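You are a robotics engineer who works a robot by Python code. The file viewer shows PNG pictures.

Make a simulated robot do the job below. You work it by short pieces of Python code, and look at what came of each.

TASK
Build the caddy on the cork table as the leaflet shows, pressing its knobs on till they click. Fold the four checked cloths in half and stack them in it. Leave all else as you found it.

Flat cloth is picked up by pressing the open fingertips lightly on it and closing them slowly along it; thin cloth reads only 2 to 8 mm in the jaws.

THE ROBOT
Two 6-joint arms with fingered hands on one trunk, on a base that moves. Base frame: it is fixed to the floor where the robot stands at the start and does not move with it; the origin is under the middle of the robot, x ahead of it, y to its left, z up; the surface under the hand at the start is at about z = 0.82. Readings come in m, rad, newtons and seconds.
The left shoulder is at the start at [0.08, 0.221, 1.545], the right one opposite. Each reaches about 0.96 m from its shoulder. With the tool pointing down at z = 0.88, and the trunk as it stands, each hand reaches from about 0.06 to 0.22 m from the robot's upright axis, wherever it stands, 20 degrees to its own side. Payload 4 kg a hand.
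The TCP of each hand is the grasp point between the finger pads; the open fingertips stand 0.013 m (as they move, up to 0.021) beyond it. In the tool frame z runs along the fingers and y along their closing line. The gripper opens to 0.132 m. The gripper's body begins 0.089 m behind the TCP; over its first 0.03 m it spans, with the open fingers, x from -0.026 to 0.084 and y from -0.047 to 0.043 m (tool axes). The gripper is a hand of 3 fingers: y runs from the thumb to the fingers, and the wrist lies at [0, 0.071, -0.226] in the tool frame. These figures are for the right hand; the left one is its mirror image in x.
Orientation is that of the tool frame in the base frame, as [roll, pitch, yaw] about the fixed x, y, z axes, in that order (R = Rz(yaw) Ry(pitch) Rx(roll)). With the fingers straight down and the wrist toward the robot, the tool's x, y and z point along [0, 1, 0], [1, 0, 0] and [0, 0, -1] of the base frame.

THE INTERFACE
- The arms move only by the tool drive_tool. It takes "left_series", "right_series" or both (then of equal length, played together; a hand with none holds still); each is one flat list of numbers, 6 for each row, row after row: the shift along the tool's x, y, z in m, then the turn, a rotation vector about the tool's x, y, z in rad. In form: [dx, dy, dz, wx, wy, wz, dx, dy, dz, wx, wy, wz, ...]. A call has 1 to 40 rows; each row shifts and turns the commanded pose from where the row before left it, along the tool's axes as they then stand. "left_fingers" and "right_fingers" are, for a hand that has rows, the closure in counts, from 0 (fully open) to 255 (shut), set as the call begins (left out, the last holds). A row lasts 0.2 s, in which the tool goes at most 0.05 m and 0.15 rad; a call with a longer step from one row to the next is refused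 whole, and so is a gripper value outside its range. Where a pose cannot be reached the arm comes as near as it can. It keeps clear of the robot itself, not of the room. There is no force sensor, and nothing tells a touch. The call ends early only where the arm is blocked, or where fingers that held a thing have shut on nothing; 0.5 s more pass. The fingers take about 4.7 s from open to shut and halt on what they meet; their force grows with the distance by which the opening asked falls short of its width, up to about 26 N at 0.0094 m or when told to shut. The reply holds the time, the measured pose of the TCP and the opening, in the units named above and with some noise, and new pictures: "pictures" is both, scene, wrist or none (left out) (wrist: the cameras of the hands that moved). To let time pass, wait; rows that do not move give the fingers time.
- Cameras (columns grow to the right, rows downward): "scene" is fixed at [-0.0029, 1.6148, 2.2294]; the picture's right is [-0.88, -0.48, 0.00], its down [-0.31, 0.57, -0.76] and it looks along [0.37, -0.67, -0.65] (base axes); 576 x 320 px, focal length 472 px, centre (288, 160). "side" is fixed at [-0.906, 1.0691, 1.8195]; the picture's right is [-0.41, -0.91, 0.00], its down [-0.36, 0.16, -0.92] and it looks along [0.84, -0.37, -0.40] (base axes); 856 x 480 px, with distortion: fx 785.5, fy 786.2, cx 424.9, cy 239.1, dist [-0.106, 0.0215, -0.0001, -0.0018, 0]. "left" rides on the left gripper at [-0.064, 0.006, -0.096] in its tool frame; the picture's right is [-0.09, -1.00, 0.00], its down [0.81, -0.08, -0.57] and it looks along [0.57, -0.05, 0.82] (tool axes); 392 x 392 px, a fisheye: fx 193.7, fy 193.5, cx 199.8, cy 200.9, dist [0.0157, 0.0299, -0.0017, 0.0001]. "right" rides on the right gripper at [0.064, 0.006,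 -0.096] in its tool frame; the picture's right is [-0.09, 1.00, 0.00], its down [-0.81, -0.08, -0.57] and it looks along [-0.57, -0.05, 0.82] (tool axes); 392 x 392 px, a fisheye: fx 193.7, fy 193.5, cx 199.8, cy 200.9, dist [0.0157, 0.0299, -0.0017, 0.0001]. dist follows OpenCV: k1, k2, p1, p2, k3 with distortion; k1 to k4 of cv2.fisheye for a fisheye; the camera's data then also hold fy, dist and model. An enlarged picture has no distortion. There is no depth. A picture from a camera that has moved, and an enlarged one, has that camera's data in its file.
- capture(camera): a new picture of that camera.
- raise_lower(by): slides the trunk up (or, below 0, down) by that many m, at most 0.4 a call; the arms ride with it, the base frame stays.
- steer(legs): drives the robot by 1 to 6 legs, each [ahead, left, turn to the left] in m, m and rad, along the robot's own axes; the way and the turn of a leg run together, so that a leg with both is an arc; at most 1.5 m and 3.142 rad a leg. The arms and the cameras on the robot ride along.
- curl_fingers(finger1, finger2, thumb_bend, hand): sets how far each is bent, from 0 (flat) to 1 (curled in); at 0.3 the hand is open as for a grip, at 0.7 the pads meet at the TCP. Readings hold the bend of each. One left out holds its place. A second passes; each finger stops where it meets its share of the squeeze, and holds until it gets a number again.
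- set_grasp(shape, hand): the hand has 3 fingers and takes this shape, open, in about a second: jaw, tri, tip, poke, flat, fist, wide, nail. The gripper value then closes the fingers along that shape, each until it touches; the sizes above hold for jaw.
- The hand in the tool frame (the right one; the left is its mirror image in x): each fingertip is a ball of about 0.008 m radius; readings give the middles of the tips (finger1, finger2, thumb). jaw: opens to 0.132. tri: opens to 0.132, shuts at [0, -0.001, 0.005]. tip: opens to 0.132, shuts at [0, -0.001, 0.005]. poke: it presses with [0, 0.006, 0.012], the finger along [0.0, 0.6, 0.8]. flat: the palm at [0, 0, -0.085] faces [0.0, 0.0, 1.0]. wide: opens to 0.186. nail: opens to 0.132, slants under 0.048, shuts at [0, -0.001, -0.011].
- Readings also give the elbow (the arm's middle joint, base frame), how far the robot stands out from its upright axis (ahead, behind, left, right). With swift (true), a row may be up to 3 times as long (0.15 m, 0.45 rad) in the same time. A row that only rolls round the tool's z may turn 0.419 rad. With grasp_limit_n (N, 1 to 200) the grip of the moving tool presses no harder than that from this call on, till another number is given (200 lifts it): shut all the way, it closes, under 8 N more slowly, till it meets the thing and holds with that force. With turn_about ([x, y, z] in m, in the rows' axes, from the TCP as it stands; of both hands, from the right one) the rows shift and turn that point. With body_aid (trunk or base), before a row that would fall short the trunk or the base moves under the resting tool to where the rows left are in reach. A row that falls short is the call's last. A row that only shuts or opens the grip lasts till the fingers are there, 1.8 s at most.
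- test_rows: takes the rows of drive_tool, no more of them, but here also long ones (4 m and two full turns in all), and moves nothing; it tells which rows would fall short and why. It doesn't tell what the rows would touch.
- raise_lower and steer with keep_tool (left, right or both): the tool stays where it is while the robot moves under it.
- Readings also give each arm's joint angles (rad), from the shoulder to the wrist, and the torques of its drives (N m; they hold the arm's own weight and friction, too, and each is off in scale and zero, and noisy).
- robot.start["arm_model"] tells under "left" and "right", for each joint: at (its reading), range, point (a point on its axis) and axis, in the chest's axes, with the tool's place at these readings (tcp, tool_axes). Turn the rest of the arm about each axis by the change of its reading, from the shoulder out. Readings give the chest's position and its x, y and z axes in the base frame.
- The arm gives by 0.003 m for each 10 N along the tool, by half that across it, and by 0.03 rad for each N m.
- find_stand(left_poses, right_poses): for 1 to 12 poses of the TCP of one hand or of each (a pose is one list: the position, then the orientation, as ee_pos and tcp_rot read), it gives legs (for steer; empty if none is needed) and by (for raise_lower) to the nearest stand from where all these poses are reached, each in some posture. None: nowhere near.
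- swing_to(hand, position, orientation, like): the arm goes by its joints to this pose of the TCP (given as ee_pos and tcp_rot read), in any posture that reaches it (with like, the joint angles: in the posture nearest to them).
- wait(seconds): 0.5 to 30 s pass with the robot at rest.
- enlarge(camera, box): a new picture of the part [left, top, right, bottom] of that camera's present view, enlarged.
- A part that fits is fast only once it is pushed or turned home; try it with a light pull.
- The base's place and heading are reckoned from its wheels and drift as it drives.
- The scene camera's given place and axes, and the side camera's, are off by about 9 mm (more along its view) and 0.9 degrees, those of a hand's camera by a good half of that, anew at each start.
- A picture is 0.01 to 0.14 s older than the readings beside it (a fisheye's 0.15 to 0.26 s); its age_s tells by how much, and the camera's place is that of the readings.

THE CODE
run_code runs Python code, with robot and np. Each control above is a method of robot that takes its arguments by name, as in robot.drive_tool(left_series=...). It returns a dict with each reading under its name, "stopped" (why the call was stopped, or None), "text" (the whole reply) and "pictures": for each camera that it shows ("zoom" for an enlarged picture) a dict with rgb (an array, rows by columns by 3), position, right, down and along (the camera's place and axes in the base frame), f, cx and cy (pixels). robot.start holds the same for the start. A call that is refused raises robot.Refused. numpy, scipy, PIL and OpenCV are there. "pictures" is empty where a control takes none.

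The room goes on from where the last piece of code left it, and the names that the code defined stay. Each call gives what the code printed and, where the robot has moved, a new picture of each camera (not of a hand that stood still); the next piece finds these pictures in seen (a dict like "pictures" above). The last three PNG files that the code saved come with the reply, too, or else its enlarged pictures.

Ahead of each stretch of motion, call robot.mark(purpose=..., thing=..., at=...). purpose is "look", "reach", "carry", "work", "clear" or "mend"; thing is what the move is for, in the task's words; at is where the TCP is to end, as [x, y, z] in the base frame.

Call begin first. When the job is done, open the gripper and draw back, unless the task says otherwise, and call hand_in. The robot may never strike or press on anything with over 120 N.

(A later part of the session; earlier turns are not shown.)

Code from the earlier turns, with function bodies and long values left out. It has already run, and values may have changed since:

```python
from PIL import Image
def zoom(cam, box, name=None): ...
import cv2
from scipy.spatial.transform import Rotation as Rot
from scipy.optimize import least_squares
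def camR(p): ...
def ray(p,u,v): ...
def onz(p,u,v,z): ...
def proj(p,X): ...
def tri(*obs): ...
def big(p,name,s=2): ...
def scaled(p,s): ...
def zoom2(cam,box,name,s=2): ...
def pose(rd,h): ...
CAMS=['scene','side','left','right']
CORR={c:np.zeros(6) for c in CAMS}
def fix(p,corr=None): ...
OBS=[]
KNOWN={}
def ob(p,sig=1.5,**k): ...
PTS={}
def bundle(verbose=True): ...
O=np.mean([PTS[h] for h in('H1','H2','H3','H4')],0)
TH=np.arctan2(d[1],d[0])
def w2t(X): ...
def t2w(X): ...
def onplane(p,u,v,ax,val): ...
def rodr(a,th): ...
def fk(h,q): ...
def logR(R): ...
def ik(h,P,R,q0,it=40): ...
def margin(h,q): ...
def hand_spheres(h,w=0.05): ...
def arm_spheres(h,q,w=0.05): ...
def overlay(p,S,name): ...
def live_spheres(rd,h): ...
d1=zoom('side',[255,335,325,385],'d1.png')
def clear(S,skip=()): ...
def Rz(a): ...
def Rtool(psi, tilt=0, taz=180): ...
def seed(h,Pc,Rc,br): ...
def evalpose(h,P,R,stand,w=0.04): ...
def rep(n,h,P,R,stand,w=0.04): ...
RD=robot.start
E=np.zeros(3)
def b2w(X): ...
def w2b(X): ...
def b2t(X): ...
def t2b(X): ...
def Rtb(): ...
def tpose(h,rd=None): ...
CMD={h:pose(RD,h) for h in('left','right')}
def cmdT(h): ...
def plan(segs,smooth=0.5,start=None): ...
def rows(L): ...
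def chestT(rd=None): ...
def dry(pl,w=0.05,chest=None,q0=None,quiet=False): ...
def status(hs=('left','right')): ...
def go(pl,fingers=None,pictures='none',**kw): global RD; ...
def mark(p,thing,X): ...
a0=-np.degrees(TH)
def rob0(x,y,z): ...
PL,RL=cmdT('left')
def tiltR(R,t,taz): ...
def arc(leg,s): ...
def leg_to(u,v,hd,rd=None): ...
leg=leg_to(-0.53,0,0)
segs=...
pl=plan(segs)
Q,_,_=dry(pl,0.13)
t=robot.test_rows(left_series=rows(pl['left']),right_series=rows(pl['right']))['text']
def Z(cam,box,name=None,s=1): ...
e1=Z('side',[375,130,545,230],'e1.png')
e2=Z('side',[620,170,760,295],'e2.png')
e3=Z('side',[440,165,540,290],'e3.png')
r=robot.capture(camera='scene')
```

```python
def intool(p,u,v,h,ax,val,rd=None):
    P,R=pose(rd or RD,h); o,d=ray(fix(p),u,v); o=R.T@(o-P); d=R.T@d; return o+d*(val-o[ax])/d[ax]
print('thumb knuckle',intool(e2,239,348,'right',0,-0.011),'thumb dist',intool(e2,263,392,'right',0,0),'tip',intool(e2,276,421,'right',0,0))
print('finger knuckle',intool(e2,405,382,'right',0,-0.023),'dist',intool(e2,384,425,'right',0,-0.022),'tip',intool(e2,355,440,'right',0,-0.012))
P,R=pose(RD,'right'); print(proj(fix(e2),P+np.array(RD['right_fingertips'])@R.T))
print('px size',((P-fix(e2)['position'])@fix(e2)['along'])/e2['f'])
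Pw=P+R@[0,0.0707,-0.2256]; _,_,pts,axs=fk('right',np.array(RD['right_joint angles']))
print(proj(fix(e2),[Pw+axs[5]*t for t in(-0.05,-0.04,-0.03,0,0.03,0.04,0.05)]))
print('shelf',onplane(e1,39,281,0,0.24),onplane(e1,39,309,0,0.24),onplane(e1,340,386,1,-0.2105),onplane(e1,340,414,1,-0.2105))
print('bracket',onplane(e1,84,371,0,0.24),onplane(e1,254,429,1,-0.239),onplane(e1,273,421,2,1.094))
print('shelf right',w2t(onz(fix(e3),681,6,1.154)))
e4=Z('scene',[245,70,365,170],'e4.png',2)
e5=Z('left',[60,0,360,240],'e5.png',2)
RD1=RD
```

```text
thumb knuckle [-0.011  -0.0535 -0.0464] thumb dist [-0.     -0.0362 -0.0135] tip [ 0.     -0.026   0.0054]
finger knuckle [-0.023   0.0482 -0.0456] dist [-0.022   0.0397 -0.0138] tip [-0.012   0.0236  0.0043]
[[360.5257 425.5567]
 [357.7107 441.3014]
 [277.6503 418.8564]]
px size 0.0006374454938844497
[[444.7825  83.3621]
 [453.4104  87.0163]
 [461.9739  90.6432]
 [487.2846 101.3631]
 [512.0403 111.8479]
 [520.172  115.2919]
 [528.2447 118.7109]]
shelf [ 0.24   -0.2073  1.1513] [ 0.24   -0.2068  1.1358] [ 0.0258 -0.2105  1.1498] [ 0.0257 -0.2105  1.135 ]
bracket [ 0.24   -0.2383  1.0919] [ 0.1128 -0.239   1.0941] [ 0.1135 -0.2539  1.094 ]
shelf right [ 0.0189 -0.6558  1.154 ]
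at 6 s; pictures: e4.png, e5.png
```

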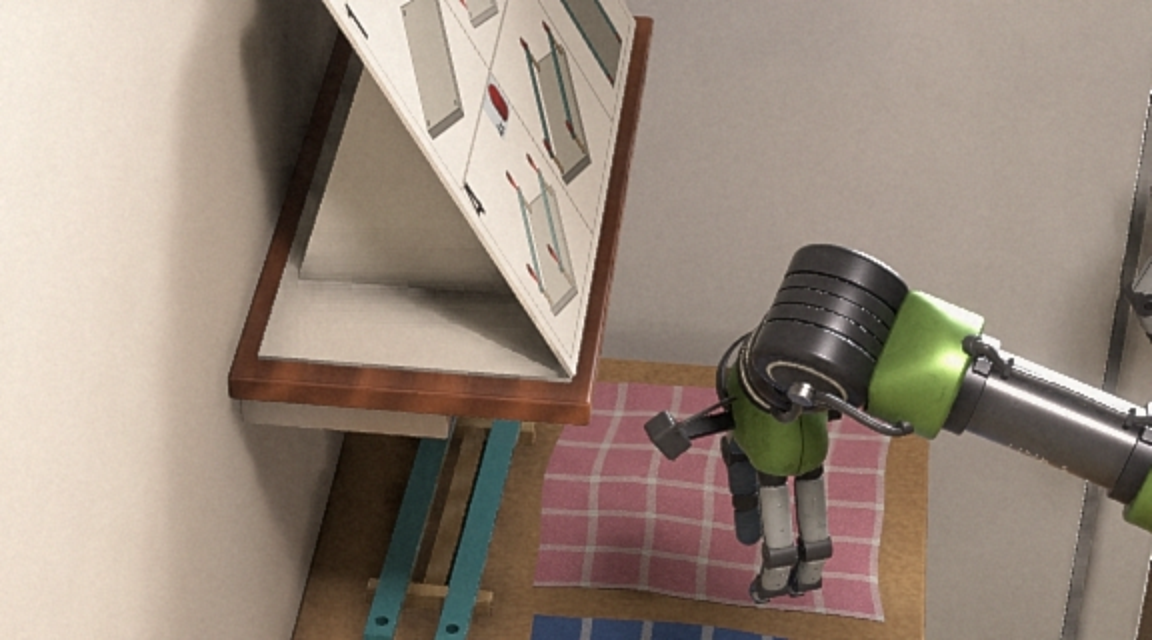

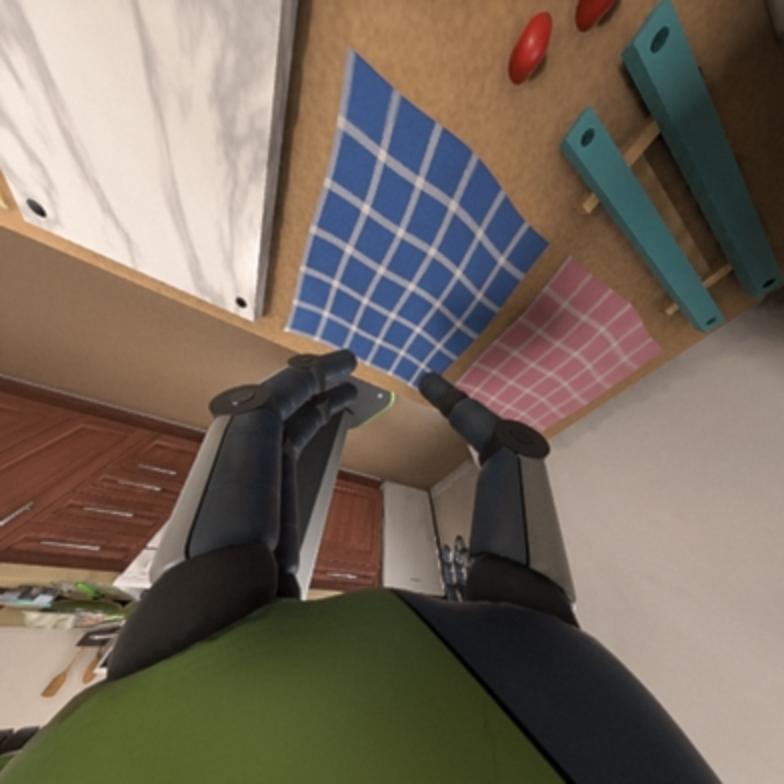

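```python
def hand_spheres(h,w=0.05):
    s=1 if h=='right' else -1; L=[]
    for x,sg,k0 in((0.012,1,0.043),(-0.012,1,0.043),(0,-1,0.048)):
        tip=np.array([x,sg*(w/2+0.008),0.005]); dj=np.array([x,sg*(0.025+0.38*w),-0.014]); kn=np.array([x,sg*(k0+0.17*w),-0.046]); base=np.array([x,sg*0.032,-0.085])
        L+=[[*tip,0.008],[*dj,0.0105],[*((dj+kn)/2),0.011],[*kn,0.014],[*((kn+base)/2),0.012],[*base,0.013]]
    L+=[[0,0.018,-0.11,0.033],[0,-0.022,-0.108,0.03],[0,-0.005,-0.13,0.038],[-0.036*s,0.008,-0.115,0.014],[0.068*s,0.006,-0.102,0.021],[0.045*s,0.0,-0.12,0.015],[0,0.02,-0.165,0.035],[0,0.045,-0.195,0.038]]
    return np.array(L)
ob(e5,1.5,H3=(36.5,208),H4=(241,302.5),C4=(254,320),bFL=(350,46),bNL=(285,330),bFR=(548,242),pFL=(572,256),pFR=(662,353),RAl=(587,137),RBl=(660,40),RAr=(711,321),RBr=(768,284))
ob(e4,2,RBl=(382,621),RAl=(452.5,628.5),pFL=(533,585),pNL=(884,620),pNR=(884,397))
ob(e2,2.5,Rth1=(276,421),Rf21=(355,440))
ob(e4,2.5,Lth1=(747,533))
for h,k in (('left','L'),('right','R')):
    P,R=pose(RD,h); T=P+np.array(RD[h+'_fingertips'])@R.T
    for n,t in zip(('f1','f2','th'),T): KNOWN[k+n+'1']=(t,0.001)
bundle()
for n in ('H1','H2','H3','H4','P1t','P2t','P3t','P4t','RAl','RAr','RBl','RBr'): print(n,w2t(PTS[n]))
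mark('reach','posts',[0.03,0.25,1.0])
RD=robot.steer(legs=[leg]); print(RD['text'])
```

```text
cost 36.01035637763415 251
scene [-0.0057 -0.0015 -0.0114  0.0034 -0.0082  0.    ]
side [ 0.0017  0.0013 -0.0026 -0.003  -0.0017 -0.0013]
left [ 0.0032  0.0002  0.0034 -0.0026 -0.0027  0.0111]
right [ 0.0017 -0.0005  0.0049 -0.0023  0.002   0.0047]
res right pNR [6.1878 1.7243]
res scene pNR [3.46  6.093]
H1 [ 0.1497 -0.0906  0.8424]
H2 [0.1497 0.0892 0.8424]
H3 [-0.1507  0.0899  0.8424]
H4 [-0.1508 -0.09    0.8424]
P1t [0.1322 0.1644 0.9123]
P2t [0.1386 0.2135 0.912 ]
P3t [0.1447 0.2632 0.9116]
P4t [0.1506 0.3125 0.9115]
RAl [ 0.1277 -0.3439  0.8448]
RAr [ 0.1149 -0.6419  0.8469]
RBl [ 0.178  -0.3466  0.8444]
RBr [ 0.1638 -0.6425  0.8476]
time: 8.8
left_ee_pos: [0.4712, 0.7651, 1.0016]
left_tcp_rot: [-3.14, 0.0, -1.969]
left_width: 0.0384
left_shape: jaw
left_bend: [0.58, 0.58, 0.58]
left_fingertips: [[-0.0118, 0.0262, 0.0049], [0.0114, 0.0273, 0.0045], [0.0, -0.0279, 0.0045]]
left_joint angles: [0.182, 0.147, 0.0, 1.676, 0.567, -1.405, 2.201]
left_joint torques: [0.5, 12.8, -0.44, 7.06, 0.4, 0.35, 0.04]
left_elbow: [0.117, 0.609, 1.18]
right_ee_pos: [0.4694, 0.3434, 0.9805]
right_tcp_rot: [-3.14, 0.002, -0.398]
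right_width: 0.034
right_shape: jaw
right_bend: [0.59, 0.59, 0.6]
right_fingertips: [[0.0116, 0.0251, 0.0049], [-0.0121, 0.0253, 0.0049], [-0.0005, -0.0252, 0.0035]]
right_joint angles: [-0.108, -0.302, 0.0, 2.073, 0.445, -1.225, 2.429]
right_joint torques: [-0.88, 5.25, -0.23, 5.71, 0.25, 0.6, 0.1]
right_elbow: [0.139, 0.115, 1.176]
trunk travel left (down, up): [-0.797, 0.043]
robot x, y, heading: [0.0485, 0.3253, 0.385]
stands out: [0.62, 0.29, 0.36, 0.3]
chest position: [0.05, 0.3253, 1.5448]
chest axes: [[0.9264, 0.3765, -0.0014], [-0.3765, 0.9264, 0.0003], [0.0014, 0.0002, 1.0]]
at 9 s; pictures: scene, right, left, side
```

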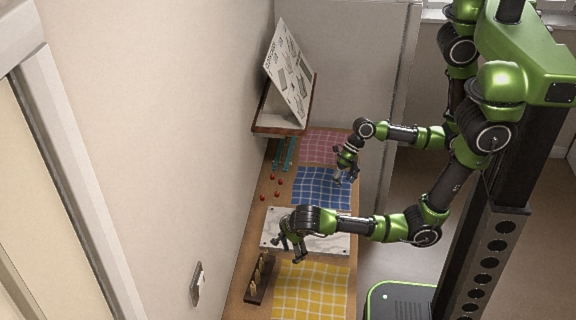

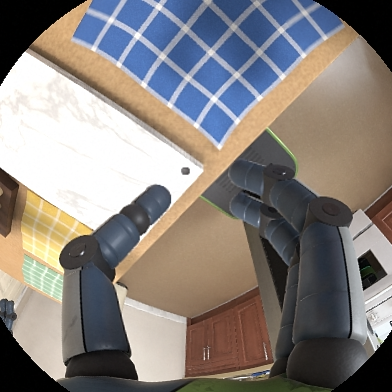

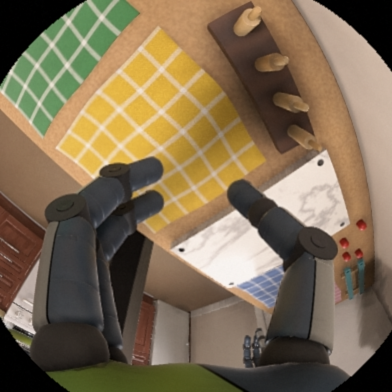

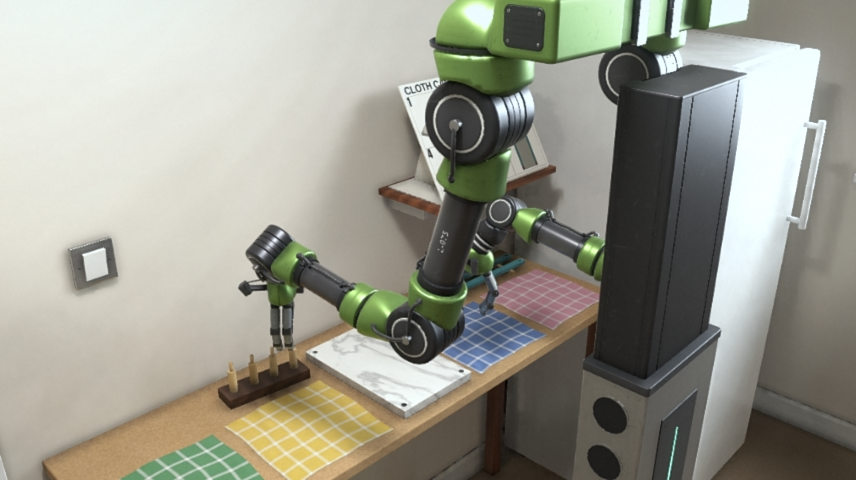

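```python
EPOCH=1; EP={0:np.zeros(3),1:np.zeros(3)}
def fix(p,corr=None,eps=None):
    c=(corr or CORR)[p['cam']]; R=camR(p); q=dict(p)
    pos=np.array(p['position'])+R@c[:3]; R2=R@cv2.Rodrigues(np.array(c[3:],float))[0]
    if p['cam'] in('left','right'):
        e=(eps or EP)[p.get('ep',0)]; Re=rodr([0,0,1.],e[2]); pos=Re@(pos-O)+O+[e[0],e[1],0]; R2=Re@R2
    q['position']=pos; q['right'],q['down'],q['along']=R2.T; return q
def cap(cam):
    p=robot.capture(camera=cam)['pictures'][cam]; p['cam']=cam; p['ep']=EPOCH; return p
def Z(cam,box,name=None,s=1):
    p=zoom(cam,[float(b) for b in box])
    if s!=1: p=scaled(p,s)
    p['cam']=cam; p['ep']=EPOCH
    if name: Image.fromarray(p['rgb']).save(name)
    return p
def shot(cam,Xt,half=0.02,name=None,s=1,full=None):
    # enlargement around a point given in table axes
    f=full or cap(cam); q=fix(f); X=t2w(Xt); u,v=proj(q,X)[0]; r=half/np.linalg.norm(X-q['position'])*q['f']
    Hh,W=f['rgb'].shape[:2]; r=max(r,Hh/14); rx=r*W/Hh
    if not(0<=u<W and 0<=v<Hh): return None
    return Z(cam,[max(0,u-rx),max(0,v-r),min(W,u+rx),min(Hh,v+r)],name,s)
def topview(p,Xt,half=0.015,n=300):
    g=np.linspace(half,-half,n); U,V=np.meshgrid(g,g,indexing='ij')
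    G=np.stack([Xt[0]+U,Xt[1]+V,np.full_like(U,Xt[2])],-1).reshape(-1,3)
    uv=proj(fix(p),t2w(G)).reshape(n,n,2).astype(np.float32)
    return cv2.remap(p['rgb'],uv[...,0],uv[...,1],cv2.INTER_CUBIC)
from scipy.ndimage import map_coordinates, gaussian_filter
def findhole(p,Xt,r0=0.0063,half=0.016,n=320):
    im=topview(p,Xt,half,n); g=gaussian_filter(im.astype(float).mean(2),1.5); px=2*half/(n-1); R=r0/px
    yy,xx=np.mgrid[-int(R*1.4):int(R*1.4)+1,-int(R*1.4):int(R*1.4)+1]; rr=np.hypot(xx,yy)
    a=((rr<R*0.95)&(rr>R*0.6)).astype(float); b=((rr>R*1.05)&(rr<R*1.35)).astype(float)
    sc=cv2.filter2D(np.log(g+20),-1,b/b.sum()-a/a.sum()); m=int(R*1.2); sc[:m]=-9;sc[-m:]=-9;sc[:,:m]=-9;sc[:,-m:]=-9
    c=np.array(np.unravel_index(sc.argmax(),sc.shape),float)
    for it in range(2):
        pts=[]; rs=np.linspace(R*0.7,R*1.3,61)
        for t in np.linspace(0,2*np.pi,72,endpoint=False):
            d=np.array([np.cos(t),np.sin(t)]); pr=map_coordinates(g,(c[None]+rs[:,None]*d).T,order=1); pts.append(c+rs[np.gradient(pr).argmax()]*d)
        pts=np.array(pts); s=least_squares(lambda x:np.linalg.norm(pts-x[:2],axis=1)-x[2],[*c,R],loss='soft_l1',f_scale=0.7); c=s.x[:2]
    X=np.array([Xt[0]+half-c[0]*px,Xt[1]+half-c[1]*px,Xt[2]])
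    cv2.circle(im,(int(c[1]*16),int(c[0]*16)),int(s.x[2]*16),(255,0,0),1,cv2.LINE_AA,4)
    return X,s.x[2]*px,float(np.median(np.abs(s.fun)))*px,im
def sheet(ims,name,cols=4):
    h=max(i.shape[0] for i in ims); w=max(i.shape[1] for i in ims); n=(len(ims)+cols-1)//cols
    M=np.zeros((n*h,min(cols,len(ims))*w,3),np.uint8)
    for k,i in enumerate(ims): M[k//cols*h:k//cols*h+i.shape[0],k%cols*w:k%cols*w+i.shape[1]]=i
    Image.fromarray(M).save(name)
CAND=[]
def holes(pairs,name='holes.png'):
    ims=[]; CAND.clear(); fulls={}
    for cam,n in pairs:
        if cam not in fulls: fulls[cam]=cap(cam)
        Xt=w2t(PTS[n]); p=shot(cam,Xt,0.018,full=fulls[cam])
        if p is None: print(cam,n,'outside'); continue
        X,r,e,im=findhole(p,Xt,0.0063 if n[0]=='H' else 0.0048); uv=proj(fix(p),t2w(X))[0]
        cv2.putText(im,f'{len(CAND)} {cam} {n}',(4,18),0,0.6,(255,0,255),2); ims.append(im)
        dist=np.linalg.norm(t2w(X)-fix(p)['position']); CAND.append((p,n,uv,p['f']*np.hypot(0.00025,0.0005*dist*(cam in('left','right')))/dist))
        print(len(CAND)-1,cam,n,'off mm',np.round((X-Xt)[:2]*1000,2),'r',round(r*1000,2),'fit',round(e*1000,2))
    sheet(ims,name)
holes([('left','H1'),('left','H2'),('left','H3'),('left','H4'),('right','H4'),('right','H3'),('right','H1'),('side','H2'),('side','H3'),('side','H4'),('scene','H1'),('scene','H2'),('scene','H4')])
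```

```text
0 left H1 off mm [ 2.44 -2.89] r 6.5 fit 0.05
1 left H2 off mm [ 1.13 -1.71] r 6.55 fit 0.01
2 left H3 off mm [-0.37 -4.96] r 6.56 fit 0.04
3 left H4 off mm [ 0.84 -6.71] r 6.59 fit 0.04
4 right H4 off mm [-1.87 -0.78] r 6.7 fit 0.03
5 right H3 off mm [-7.62 -6.38] r 6.25 fit 0.94
6 right H1 off mm [-1.18  3.46] r 6.57 fit 0.02
7 side H2 off mm [0.21 0.06] r 6.51 fit 0.03
8 side H3 off mm [ 0.46 -0.28] r 6.53 fit 0.03
9 side H4 off mm [ 0.83 -0.81] r 6.53 fit 0.04
10 scene H1 off mm [ 0.03 -0.25] r 6.43 fit 0.07
11 scene H2 off mm [0.2 0.1] r 6.46 fit 0.04
12 scene H4 off mm [ 0.24 -0.82] r 5.7 fit 0.32
at 9 s; pictures: holes.png
```

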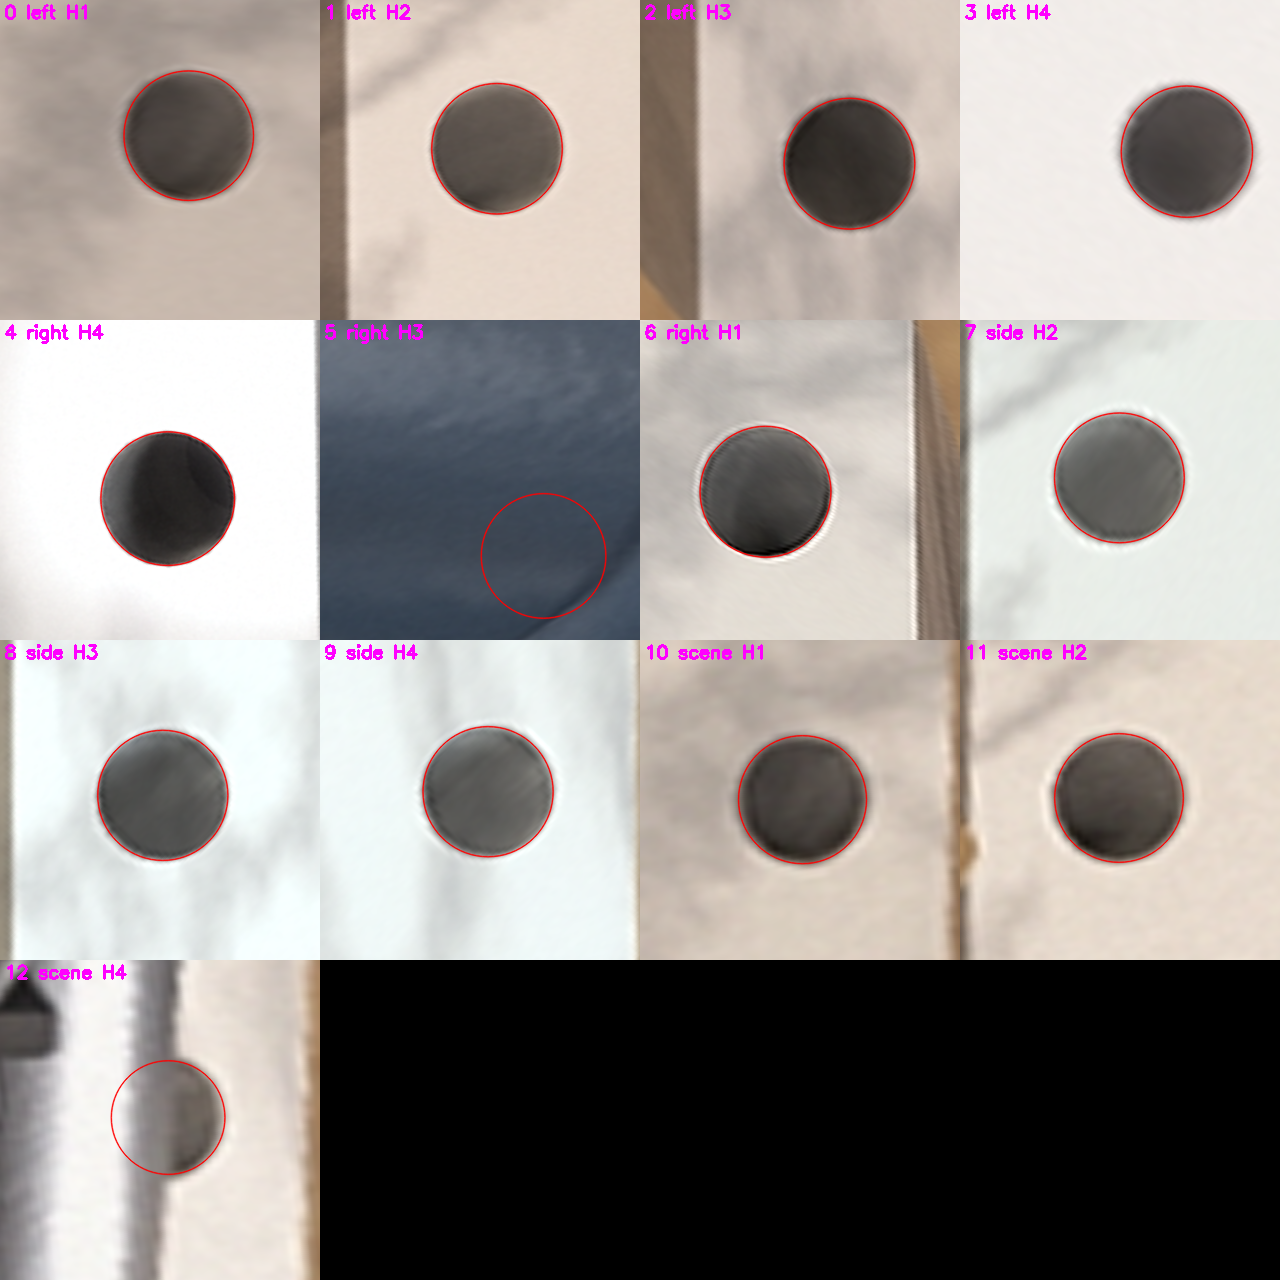

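```python
def keep(*ii):
    for i in ii:
        p,n,uv,s=CAND[i]; q={k:v for k,v in p.items() if k!='rgb'}; OBS.append((q,n,np.array(uv),s))
keep(0,1,2,3,4,6,7,8,9,10,11)
RD2=RD
f1=Z('left',[125,130,275,250],'f1.png',2)
f2=Z('left',[200,0,340,165],'f2.png',2)
f3=Z('right',[130,130,280,250],'f3.png',2)
for h,p in(('left',f1),('right',f3)):
    P,R=pose(RD,h); T=P+np.array(RD[h+'_fingertips'])@R.T; q=fix(p); print(h,proj(q,T),q['f']*0.008/np.linalg.norm(T-q['position'],axis=1))
```

```text
left [[142.5903 289.3344]
 [146.4395 451.8364]
 [578.5669 406.7904]] [64.9928 58.9224 61.5795]
right [[551.9683 305.2872]
 [549.1456 470.0211]
 [144.6648 434.1697]] [67.1234 60.2567 62.6149]
at 9 s; pictures: f1.png, f2.png, f3.png
```

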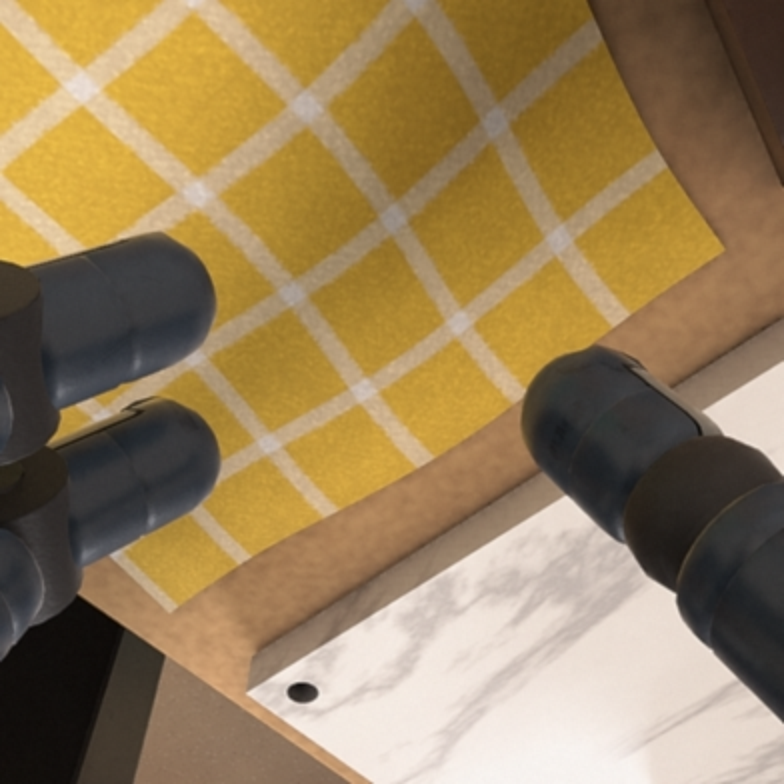

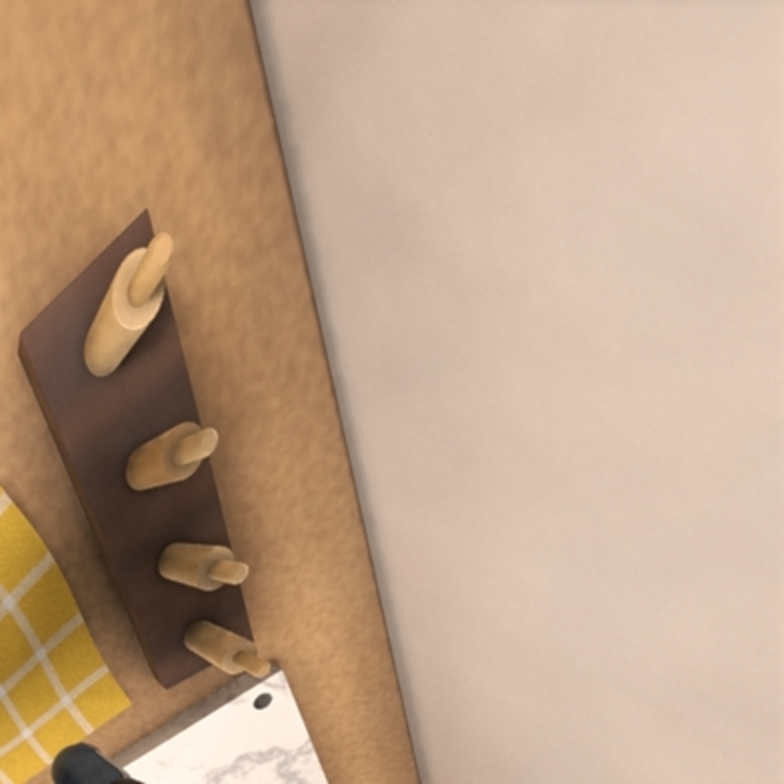

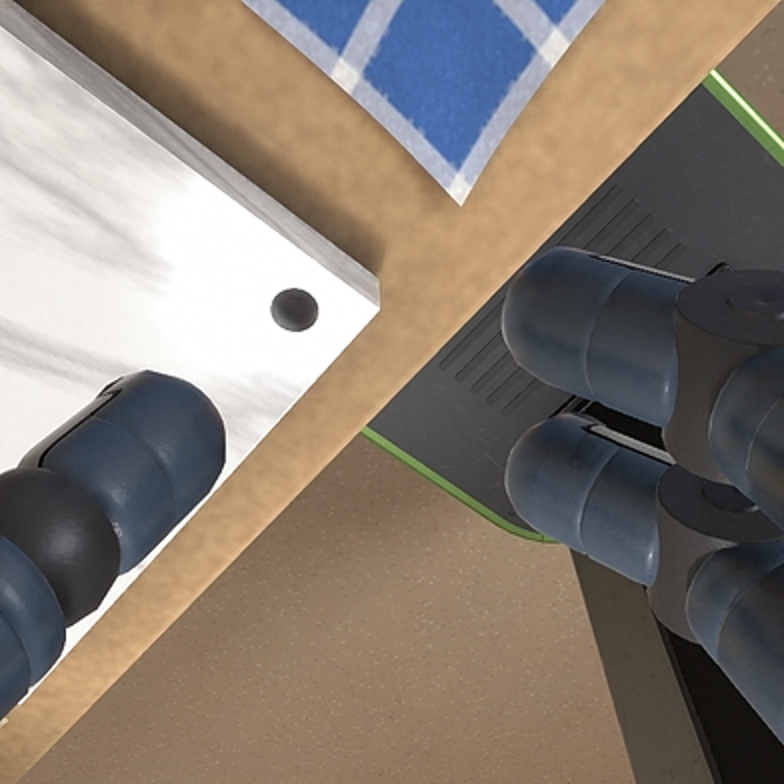

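```python
OBS[:]=[o for o in OBS if not(o[0] is e4 and o[1]=='pNR')]
TIPS=[]
def tipob(p,h,rd,tips,uvs,sig):
    P,R=pose(rd,h)
    for t,uv in zip(tips,uvs): TIPS.append((p,P+R@np.array(t),np.array(uv,float),sig))
tipob(f1,'left',RD,[(-0.012,0.0268,0.0047),(0.012,0.0268,0.0047),(0,-0.0277,0.004)],[(148,299),(159,457),(585,412)],3.5)
tipob(f3,'right',RD,[(0.012,0.0252,0.0049),(-0.012,0.0252,0.0049),(0,-0.0255,0.0038)],[(572,317),(566,474),(161,436)],3.5)
ob(f1,2.5,yFR=(725,249),yNR=(172,612),C3=(248,691))
ob(f3,2.5,bNL=(461,208),C4=(380,307))
ob(f2,2.5,P4t=(161,250),P3t=(204,442),P2t=(236,572),P1t=(259,666))
for o in OBS:
    if o[0]['cam'] in('left','right') and 'stop' not in o[0]: o[0]['stop']=(o[0]['cam'],tuple(np.round(np.array(o[0]['position']),2)))
NU={}
def bundle(verbose=True,free_ep=None):
    names=sorted({o[1] for o in OBS})
    for n in names:
        if n not in PTS:
            oo=[(fix(p),*uv) for p,m,uv,s in OBS if m==n]
            PTS[n]=KNOWN[n][0].copy() if n in KNOWN else (tri(*oo)[0] if len(oo)>1 else onz(*oo[0],0.84))
    for o in OBS:
        if o[0]['cam'] in('left','right'):
            o[0].setdefault('stop',(o[0]['cam'],tuple(np.round(np.array(o[0]['position']),2)))); NU.setdefault(o[0]['stop'],np.zeros(6))
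    eps=[k for k in EP if k]; stops=list(NU); nc=24; ne=nc+3*len(eps); ns=ne+6*len(stops); ix={n:i for i,n in enumerate(names)}
    x0=np.r_[np.concatenate([CORR[c] for c in CAMS]),np.concatenate([EP[k] for k in eps]),np.concatenate([NU[k] for k in stops]),np.concatenate([PTS[n] for n in names])]
    # bearings in the told camera frame, once
    B=[];W=[];POS=[];RR=[];CI=[];EI=[];SI=[];PI=[]
    for p,n,uv,s in OBS:
        o,d=ray(p,*uv); R=camR(p); U,_,Vt=np.linalg.svd(R); R=U@Vt; b=np.linalg.solve(camR(p),d); b/=np.linalg.norm(b)
        hand=p['cam'] in('left','right')
        B.append(b);W.append(p['f']/s/(max(b[2],0.4)**1.5 if 'model' not in p else 1));POS.append(o);RR.append(R);CI.append(CAMS.index(p['cam']))
        EI.append(1+eps.index(p['ep']) if hand and p.get('ep',0) else 0);SI.append(1+stops.index(p['stop']) if hand else 0);PI.append(ix[n])
    B,W,POS,RR,CI,EI,SI,PI=map(np.array,(B,W,POS,RR,CI,EI,SI,PI))
    def res(x):
        C=x[:nc].reshape(4,6); Ee=np.r_[np.zeros((1,3)),x[nc:ne].reshape(-1,3)]; N=np.r_[np.zeros((1,6)),x[ne:ns].reshape(-1,6)]; X=x[ns:].reshape(-1,3)
        c=C[CI]+N[SI]; e=Ee[EI]; Xb=Rot.from_rotvec(np.c_[0*e[:,:2],-e[:,2]]).apply(X[PI]-O-np.c_[e[:,:2],0*e[:,2]])+O
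        v=Rot.from_rotvec(-c[:,3:]).apply(np.einsum('nij,ni->nj',RR,Xb-POS)-c[:,:3]); v/=np.linalg.norm(v,axis=1)[:,None]
        r=[((v-B)*W[:,None]).ravel()]
        for p,T,uv,s in TIPS: r.append((proj(fix(p,{p['cam']:C[CAMS.index(p['cam'])]},{k:np.zeros(3) for k in EP}),T)[0]-uv)/s)
        r.append((C/(np.array([1,1,.55,.55])[:,None]*np.array([.006,.006,.012,.01,.01,.01]))).ravel())
        r.append((N[1:]/np.array([.0005,.0005,.0005,.0015,.0015,.0015])).ravel()); r.append((Ee[1:]/0.03).ravel())
        for n,k in KNOWN.items():
            if n in ix:
                t=k[0]
                if len(k)>2: ee=Ee[1+eps.index(k[2])]; t=rodr([0,0,1.],ee[2])@(t-O)+O+[ee[0],ee[1],0]
                r.append((X[ix[n]]-t)/k[1])
        hs=np.array([X[ix[n]][2] for n in('H1','H2','H3','H4','C1','C2','C3','C4')]); r.append((hs-hs.mean())/0.0001)
        h=[X[ix[n]] for n in('H1','H2','H3','H4')]; r.append((h[0]+h[2]-h[1]-h[3])[:2]/0.0001); r.append([(h[0]-h[1])@(h[0]-h[3])/0.3/0.0001])
        return np.concatenate(r)
    s=least_squares(res,x0,x_scale=0.001,loss='soft_l1',f_scale=1.5); x=s.x
    CORR.update({c:x[6*i:6*i+6] for i,c in enumerate(CAMS)}); EP.update({k:x[nc+3*i:nc+3*i+3] for i,k in enumerate(eps)})
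    NU.update({k:x[ne+6*i:ne+6*i+6] for i,k in enumerate(stops)}); PTS.update({n:x[ns+3*i:ns+3*i+3] for n,i in ix.items()})
    E[:]=EP[EPOCH]
    if verbose:
        print('cost',round(s.cost,1),len(s.fun),'E',E)
        for c in CAMS: print(c,CORR[c])
        for i,(p,n,uv,sg) in enumerate(OBS):
            if np.linalg.norm(s.fun[3*i:3*i+3])>2.2: print('res',p['cam'],n,round(np.linalg.norm(s.fun[3*i:3*i+3]),1))
        print('tips',np.round(s.fun[3*len(OBS):3*len(OBS)+2*len(TIPS)],1))
bundle()
for k in NU: print(k,NU[k]*1000)
for n in ('H1','H2','H3','H4','P1t','P2t','P3t','P4t','RAl','RAr','RBl','RBr','bNL','yFR'): print(n,w2t(PTS[n]))
```

```text
cost 33.0 452 E [-0.0003  0.0002 -0.0052]
scene [-0.0093  0.0028 -0.0074  0.0058 -0.0065 -0.0007]
side [-0.0012 -0.0029 -0.0018 -0.0048 -0.0002 -0.0003]
left [ 0.0022 -0.0002  0.0033 -0.0011 -0.0031  0.0145]
right [-0.0003 -0.0015  0.0038 -0.0016 -0.001   0.0118]
tips [-0.6 -1.5  0.1  0.8  0.3  0.1 -0.5 -1.6 -0.3  0.6  0.6  1.1]
('left', (np.float64(0.65), np.float64(0.36), np.float64(1.09))) [ 0.186   0.5181  0.0261 -1.2396  0.4236  0.4548]
('right', (np.float64(0.57), np.float64(0.09), np.float64(1.06))) [ 0.1302  0.0087 -0.0179 -0.1424  0.1262  0.2123]
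('left', (np.float64(0.6), np.float64(0.3), np.float64(1.1))) [ 0.085  -0.0849  0.0556  0.1244 -0.2751  0.1086]
('left', (np.float64(0.49), np.float64(0.82), np.float64(1.1))) [-0.148  -0.1442  0.1553  0.7333 -0.2726 -0.0539]
('right', (np.float64(0.53), np.float64(0.31), np.float64(1.08))) [ 0.0011 -0.1704 -0.0202  0.2207 -0.0929  0.533 ]
H1 [ 0.1497 -0.0905  0.8436]
H2 [0.15   0.0894 0.8436]
H3 [-0.1495  0.0899  0.8436]
H4 [-0.1498 -0.0901  0.8436]
P1t [0.1323 0.1651 0.9137]
P2t [0.1385 0.2143 0.9138]
P3t [0.1445 0.2639 0.9136]
P4t [0.1509 0.3134 0.914 ]
RAl [ 0.1276 -0.3436  0.8454]
RAr [ 0.1151 -0.6433  0.8458]
RBl [ 0.1779 -0.3465  0.845 ]
RBr [ 0.164  -0.6441  0.8466]
bNL [-0.1715 -0.1364  0.8249]
yFR [0.0768 0.1373 0.8219]
at 9 s; pictures: none, as the robot has not moved
```

```python
def sync(hs=('left','right')):
    for h in hs: CMD[h]=pose(RD,h)
mark('reach','first post',[0.1323,0.1651,0.94])
RD=robot.raise_lower(by=-0.205,keep_tool='both'); print(RD['stopped'],RD['chest position'],RD['time']); sync(); status()
P1=w2t(PTS['P1t'])
pl=plan([dict(left=([P1[0],P1[1],0.94],Rtool(150)),v=0.18)]); Q,wo,mu=dry(pl,0.04)
if wo['left'][1][0]>0.01 and wo['left'][0][0]>0.05: go(pl)
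```

```text
None [0.0505, 0.3264, 1.3394] 12.4
left T [0.0292 0.2501 1.0019] off cmd mm [0. 0. 0.] deg [0. 0. 0.] w 0.0384 tq [0.72, 15.43, -0.63, 5.3, 0.42, 0.3, 0.11]
right T [-0.1313 -0.14    0.9814] off cmd mm [0. 0. 0.] deg [0. 0. 0.] w 0.034 tq [-1.16, 8.2, -0.36, 4.05, 0.12, 0.64, 0.14]
left rows 7 margin (0.13, 'j', 6, 0) clear (0.046, 'wall', 15, 7) err 0 dq 0.09 end [-0.04  0.48  1.61  0.31 -1.47  2.72]
between arms (0.249, 33, 15, 7)
left T [0.1322 0.1644 0.9396] off cmd mm [-0.1 -0.7 -0.4] deg [0.05 0.08 0.21] w 0.0384 tq [-0.05, 17.69, -0.24, 6.08, 0.14, 0.56, 0.16]
at 14 s; pictures: scene, left, side
```

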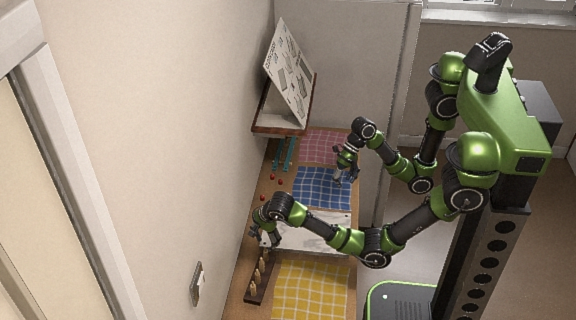

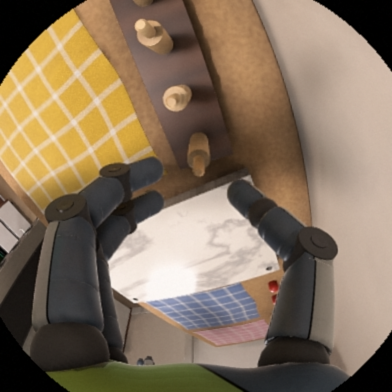

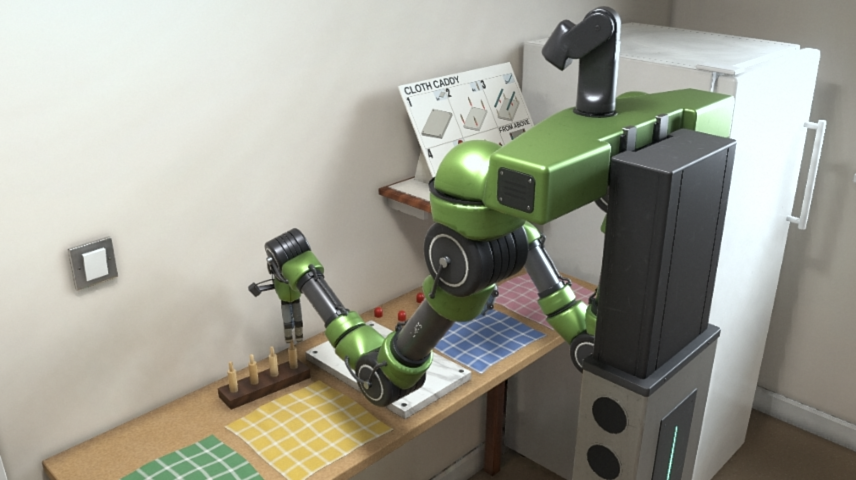

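```python
print(b2t(RD['left_elbow']))
def circ(p,Xt,r,col=(255,0,0),R=None,im=None):
    t=np.linspace(0,2*np.pi,40); C=np.c_[np.cos(t),np.sin(t),0*t]*r
    if R is not None: C=C@R.T
    uv=proj(fix(p),t2w(C+Xt)); im=p['rgb'] if im is None else im
    cv2.polylines(im,[np.round(uv*16).astype(np.int32)],False,col,1,cv2.LINE_AA,4)
ZB=0.8436
def drawpost(p,uv,z0,im,R=None):
    ax=np.array([0,0,1.]) if R is None else R[:,2]; b=np.array([uv[0],uv[1],z0])
    for dz,r in((0,0.009),(0.05,0.009),(0.072,0.0025)): circ(p,b+ax*dz,r,R=R,im=im)
ims=[]; full=cap('left'); PS={}
for n in('P1t','P2t','P3t'):
    X=w2t(PTS[n]); p=shot('left',[X[0],X[1],0.895],0.028,s=1,full=full); PS[n]=p; im=p['rgb'].copy(); drawpost(p,X,0.845,im); ims.append(im)
holes([('left','H1'),('left','H4'),('side','H2'),('side','H3'),('side','H4'),('scene','H3'),('scene','H4')])
sheet([PS[n]['rgb'] for n in PS]+ims,'g1.png',3)
```

```text
[-0.2441  0.2131  1.023 ]
0 left H1 off mm [2.82 0.12] r 6.51 fit 0.04
1 left H4 off mm [3.8  0.25] r 6.43 fit 0.06
2 side H2 off mm [ 0.43 -0.11] r 6.49 fit 0.06
3 side H3 off mm [ 0.15 -0.02] r 6.52 fit 0.03
4 side H4 off mm [ 0.12 -0.1 ] r 6.53 fit 0.03
5 scene H3 off mm [3.02 5.05] r 5.91 fit 0.44
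6 scene H4 off mm [-0.06  0.65] r 6.43 fit 0.06
at 14 s; pictures: holes.png, g1.png
```

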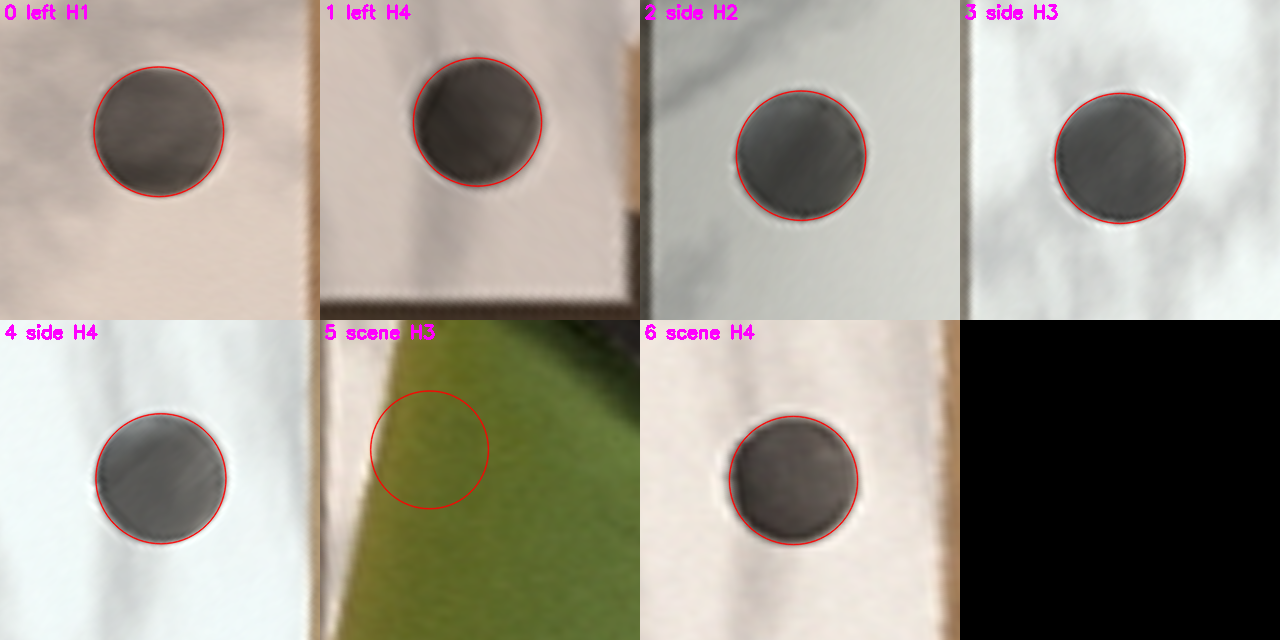

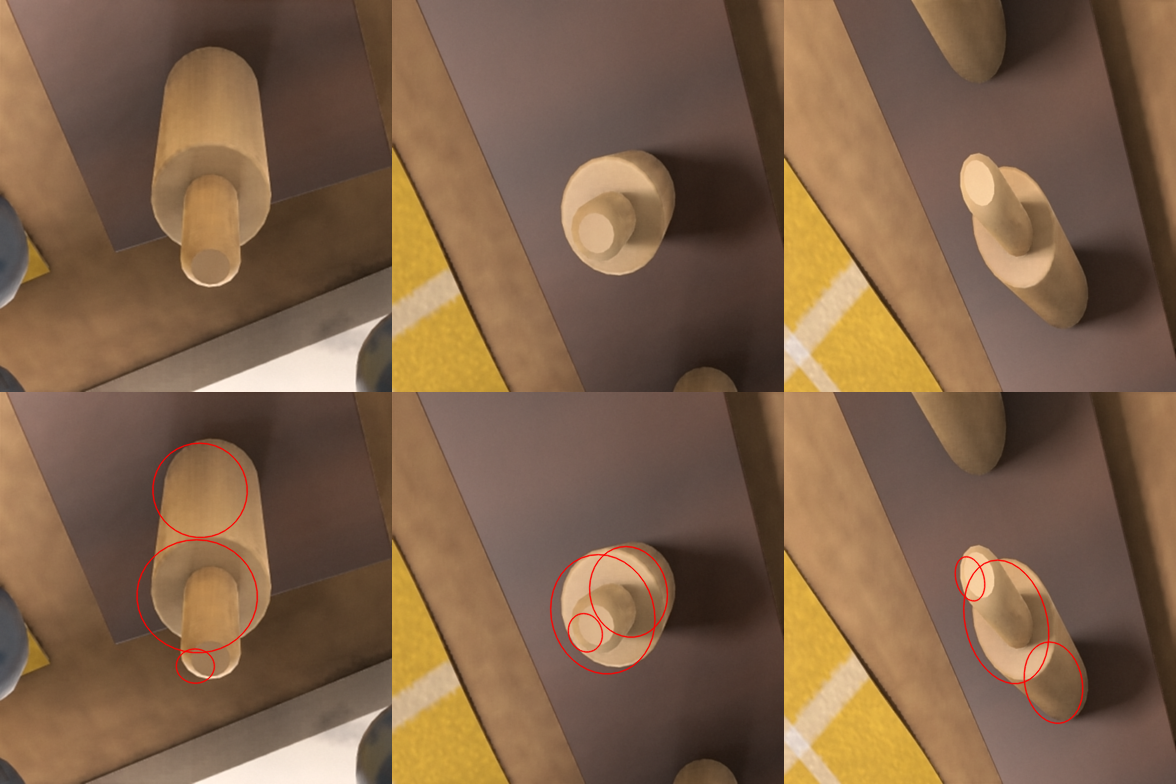

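```python
keep(0,1,2,3,4,6)
ob(PS['P1t'],2,P1f=(210,268)); ob(PS['P2t'],2,P2f=(203,233)); ob(PS['P3t'],2,P3f=(195,183))
ob(d1,1.5,P1f=(444,46),P2f=(256,116),P3f=(61,188))
bundle()
for k in NU: print(k[0],NU[k]*1000)
for n in ('H1','H2','H3','H4','P1t','P1f','P2f','P3f','P4t'): print(n,w2t(PTS[n]))
def tipsT(h):
    P,R=tpose(h); return P+np.array(RD[h+'_fingertips'])@R.T
def drawball(p,Xt,r,im,col=(255,0,0)):
    q=fix(p); X=t2w(Xt); u,v=proj(q,X)[0]; rr=q['f']*r/((X-q['position'])@q['along']); cv2.circle(im,(int(u*16),int(v*16)),int(rr*16),col,1,cv2.LINE_AA,4)
for cam in('side','scene'):
    p=shot(cam,tpose('left')[0]-[0,0,0.02],0.05,s=1 if cam=='side' else 2); im=p['rgb'].copy()
    for t in tipsT('left'): drawball(p,t,0.008,im)
    drawpost(p,w2t(PTS['P1f']),0.845,im); Image.fromarray(im).save(cam+'.png')
```

```text
cost 37.2 494 E [-0.001   0.0003 -0.006 ]
scene [-0.0108  0.0022 -0.0094  0.0055 -0.0059 -0.0014]
side [-0.0016 -0.0026 -0.003  -0.0047 -0.0001 -0.0002]
left [ 0.0022 -0.0002  0.0031 -0.0015 -0.004   0.0147]
right [-0.0003 -0.0015  0.0037 -0.0007 -0.0016  0.0115]
tips [-0.3 -1.5  0.4  0.8  0.3  0.1 -0.5 -1.5 -0.2  0.7  0.7  1.2]
left [ 0.1825  0.5512  0.0408 -1.3223  0.4382  0.4686]
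right [ 0.1168  0.0625 -0.0061 -0.3209  0.1571  0.2284]
left [ 0.0832 -0.0872  0.0663  0.1203 -0.1189 -0.0041]
left [ 0.1132 -0.3666 -0.0544  1.3423  0.8865 -0.7094]
right [-0.11   -0.3644 -0.0352  0.5876 -0.3014  0.4935]
left [-0.6563  0.2122  0.1174 -0.4635 -2.2237  0.7486]
H1 [ 0.1499 -0.0903  0.8435]
H2 [0.1502 0.0898 0.8436]
H3 [-0.1496  0.0904  0.8436]
H4 [-0.1499 -0.0897  0.8436]
P1t [0.1326 0.1654 0.9135]
P1f [0.1328 0.1652 0.9164]
P2f [0.1388 0.2149 0.9164]
P3f [0.145  0.2645 0.9163]
P4t [0.1512 0.3139 0.9139]
at 14 s; pictures: side.png, scene.png
```

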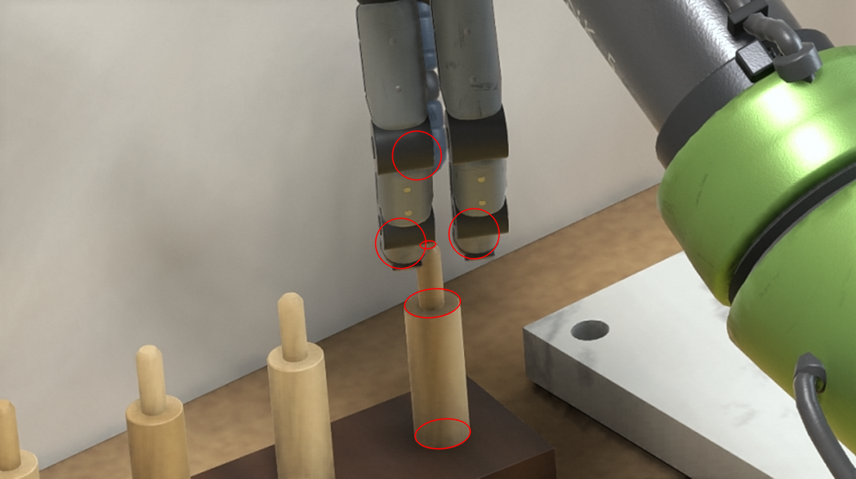

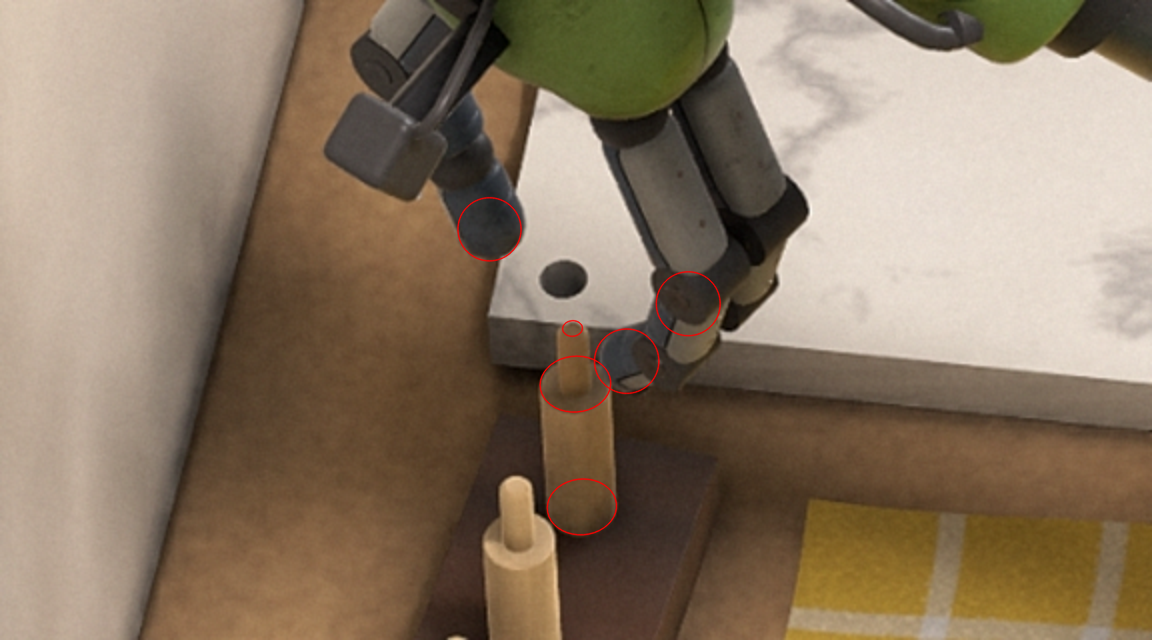

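```python
def seeT(p,u,v,z): return w2t(onz(fix(p),u,v,z))
X=seeT(PS['P1t'],210,268,0.9164); print(X)
sync()
Rg=Rtool(150); G=np.array([X[0],X[1],0.879])-Rg@[0,0.002,0]
mark('reach','first post',G)
pl=plan([dict(left=([G[0],G[1],0.925],Rg),v=0.08),dict(left=(G,Rg),v=0.08)],0.4); dry(pl,0.04); go(pl)
def hold(h,f,n=1,**kw):
    global RD
    RD=robot.drive_tool(**{h+'_series':[0.]*(6*n),h+'_fingers':int(f)},pictures='none',**kw)
    if RD['stopped']: print('STOPPED',RD['stopped'])
    status([h]); print(RD[h+'_fingertips'],RD[h+'_bend'],RD['time'])
hold('left',255)
g1=shot('left',[X[0],X[1],0.875],0.04,'g1.png',2)
g2=shot('side',[X[0],X[1],0.875],0.04,'g2.png',1)
```

```text
[0.1338 0.1651 0.9164]
left rows 6 margin (0.27, 'j', 7, 0) clear (0.043, 'wall', 15, 3) err 0 dq 0.04 end [-0.04  0.44  1.5   0.32 -1.31  2.68]
between arms (0.246, 32, 15, 5)
left T [0.1352 0.1646 0.8789] off cmd mm [-0.3  0.5 -0.1] deg [0.01 0.02 0.16] w 0.0384 tq [0.94, 16.74, -0.96, 6.09, 0.38, 0.47, 0.07]
left T [0.135  0.1647 0.8789] off cmd mm [-0.5  0.7 -0.1] deg [0.01 0.02 0.16] w 0.0104 tq [-0.21, 17.97, -1.13, 6.87, 0.28, 0.58, 0.14]
[[-0.0123, 0.0134, 0.0048], [0.0118, 0.0099, 0.0033], [-0.0005, -0.01, 0.0023]] [0.67, 0.69, 0.67] 17.9
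at 18 s; pictures: scene, left, side, g1.png, g2.png
```

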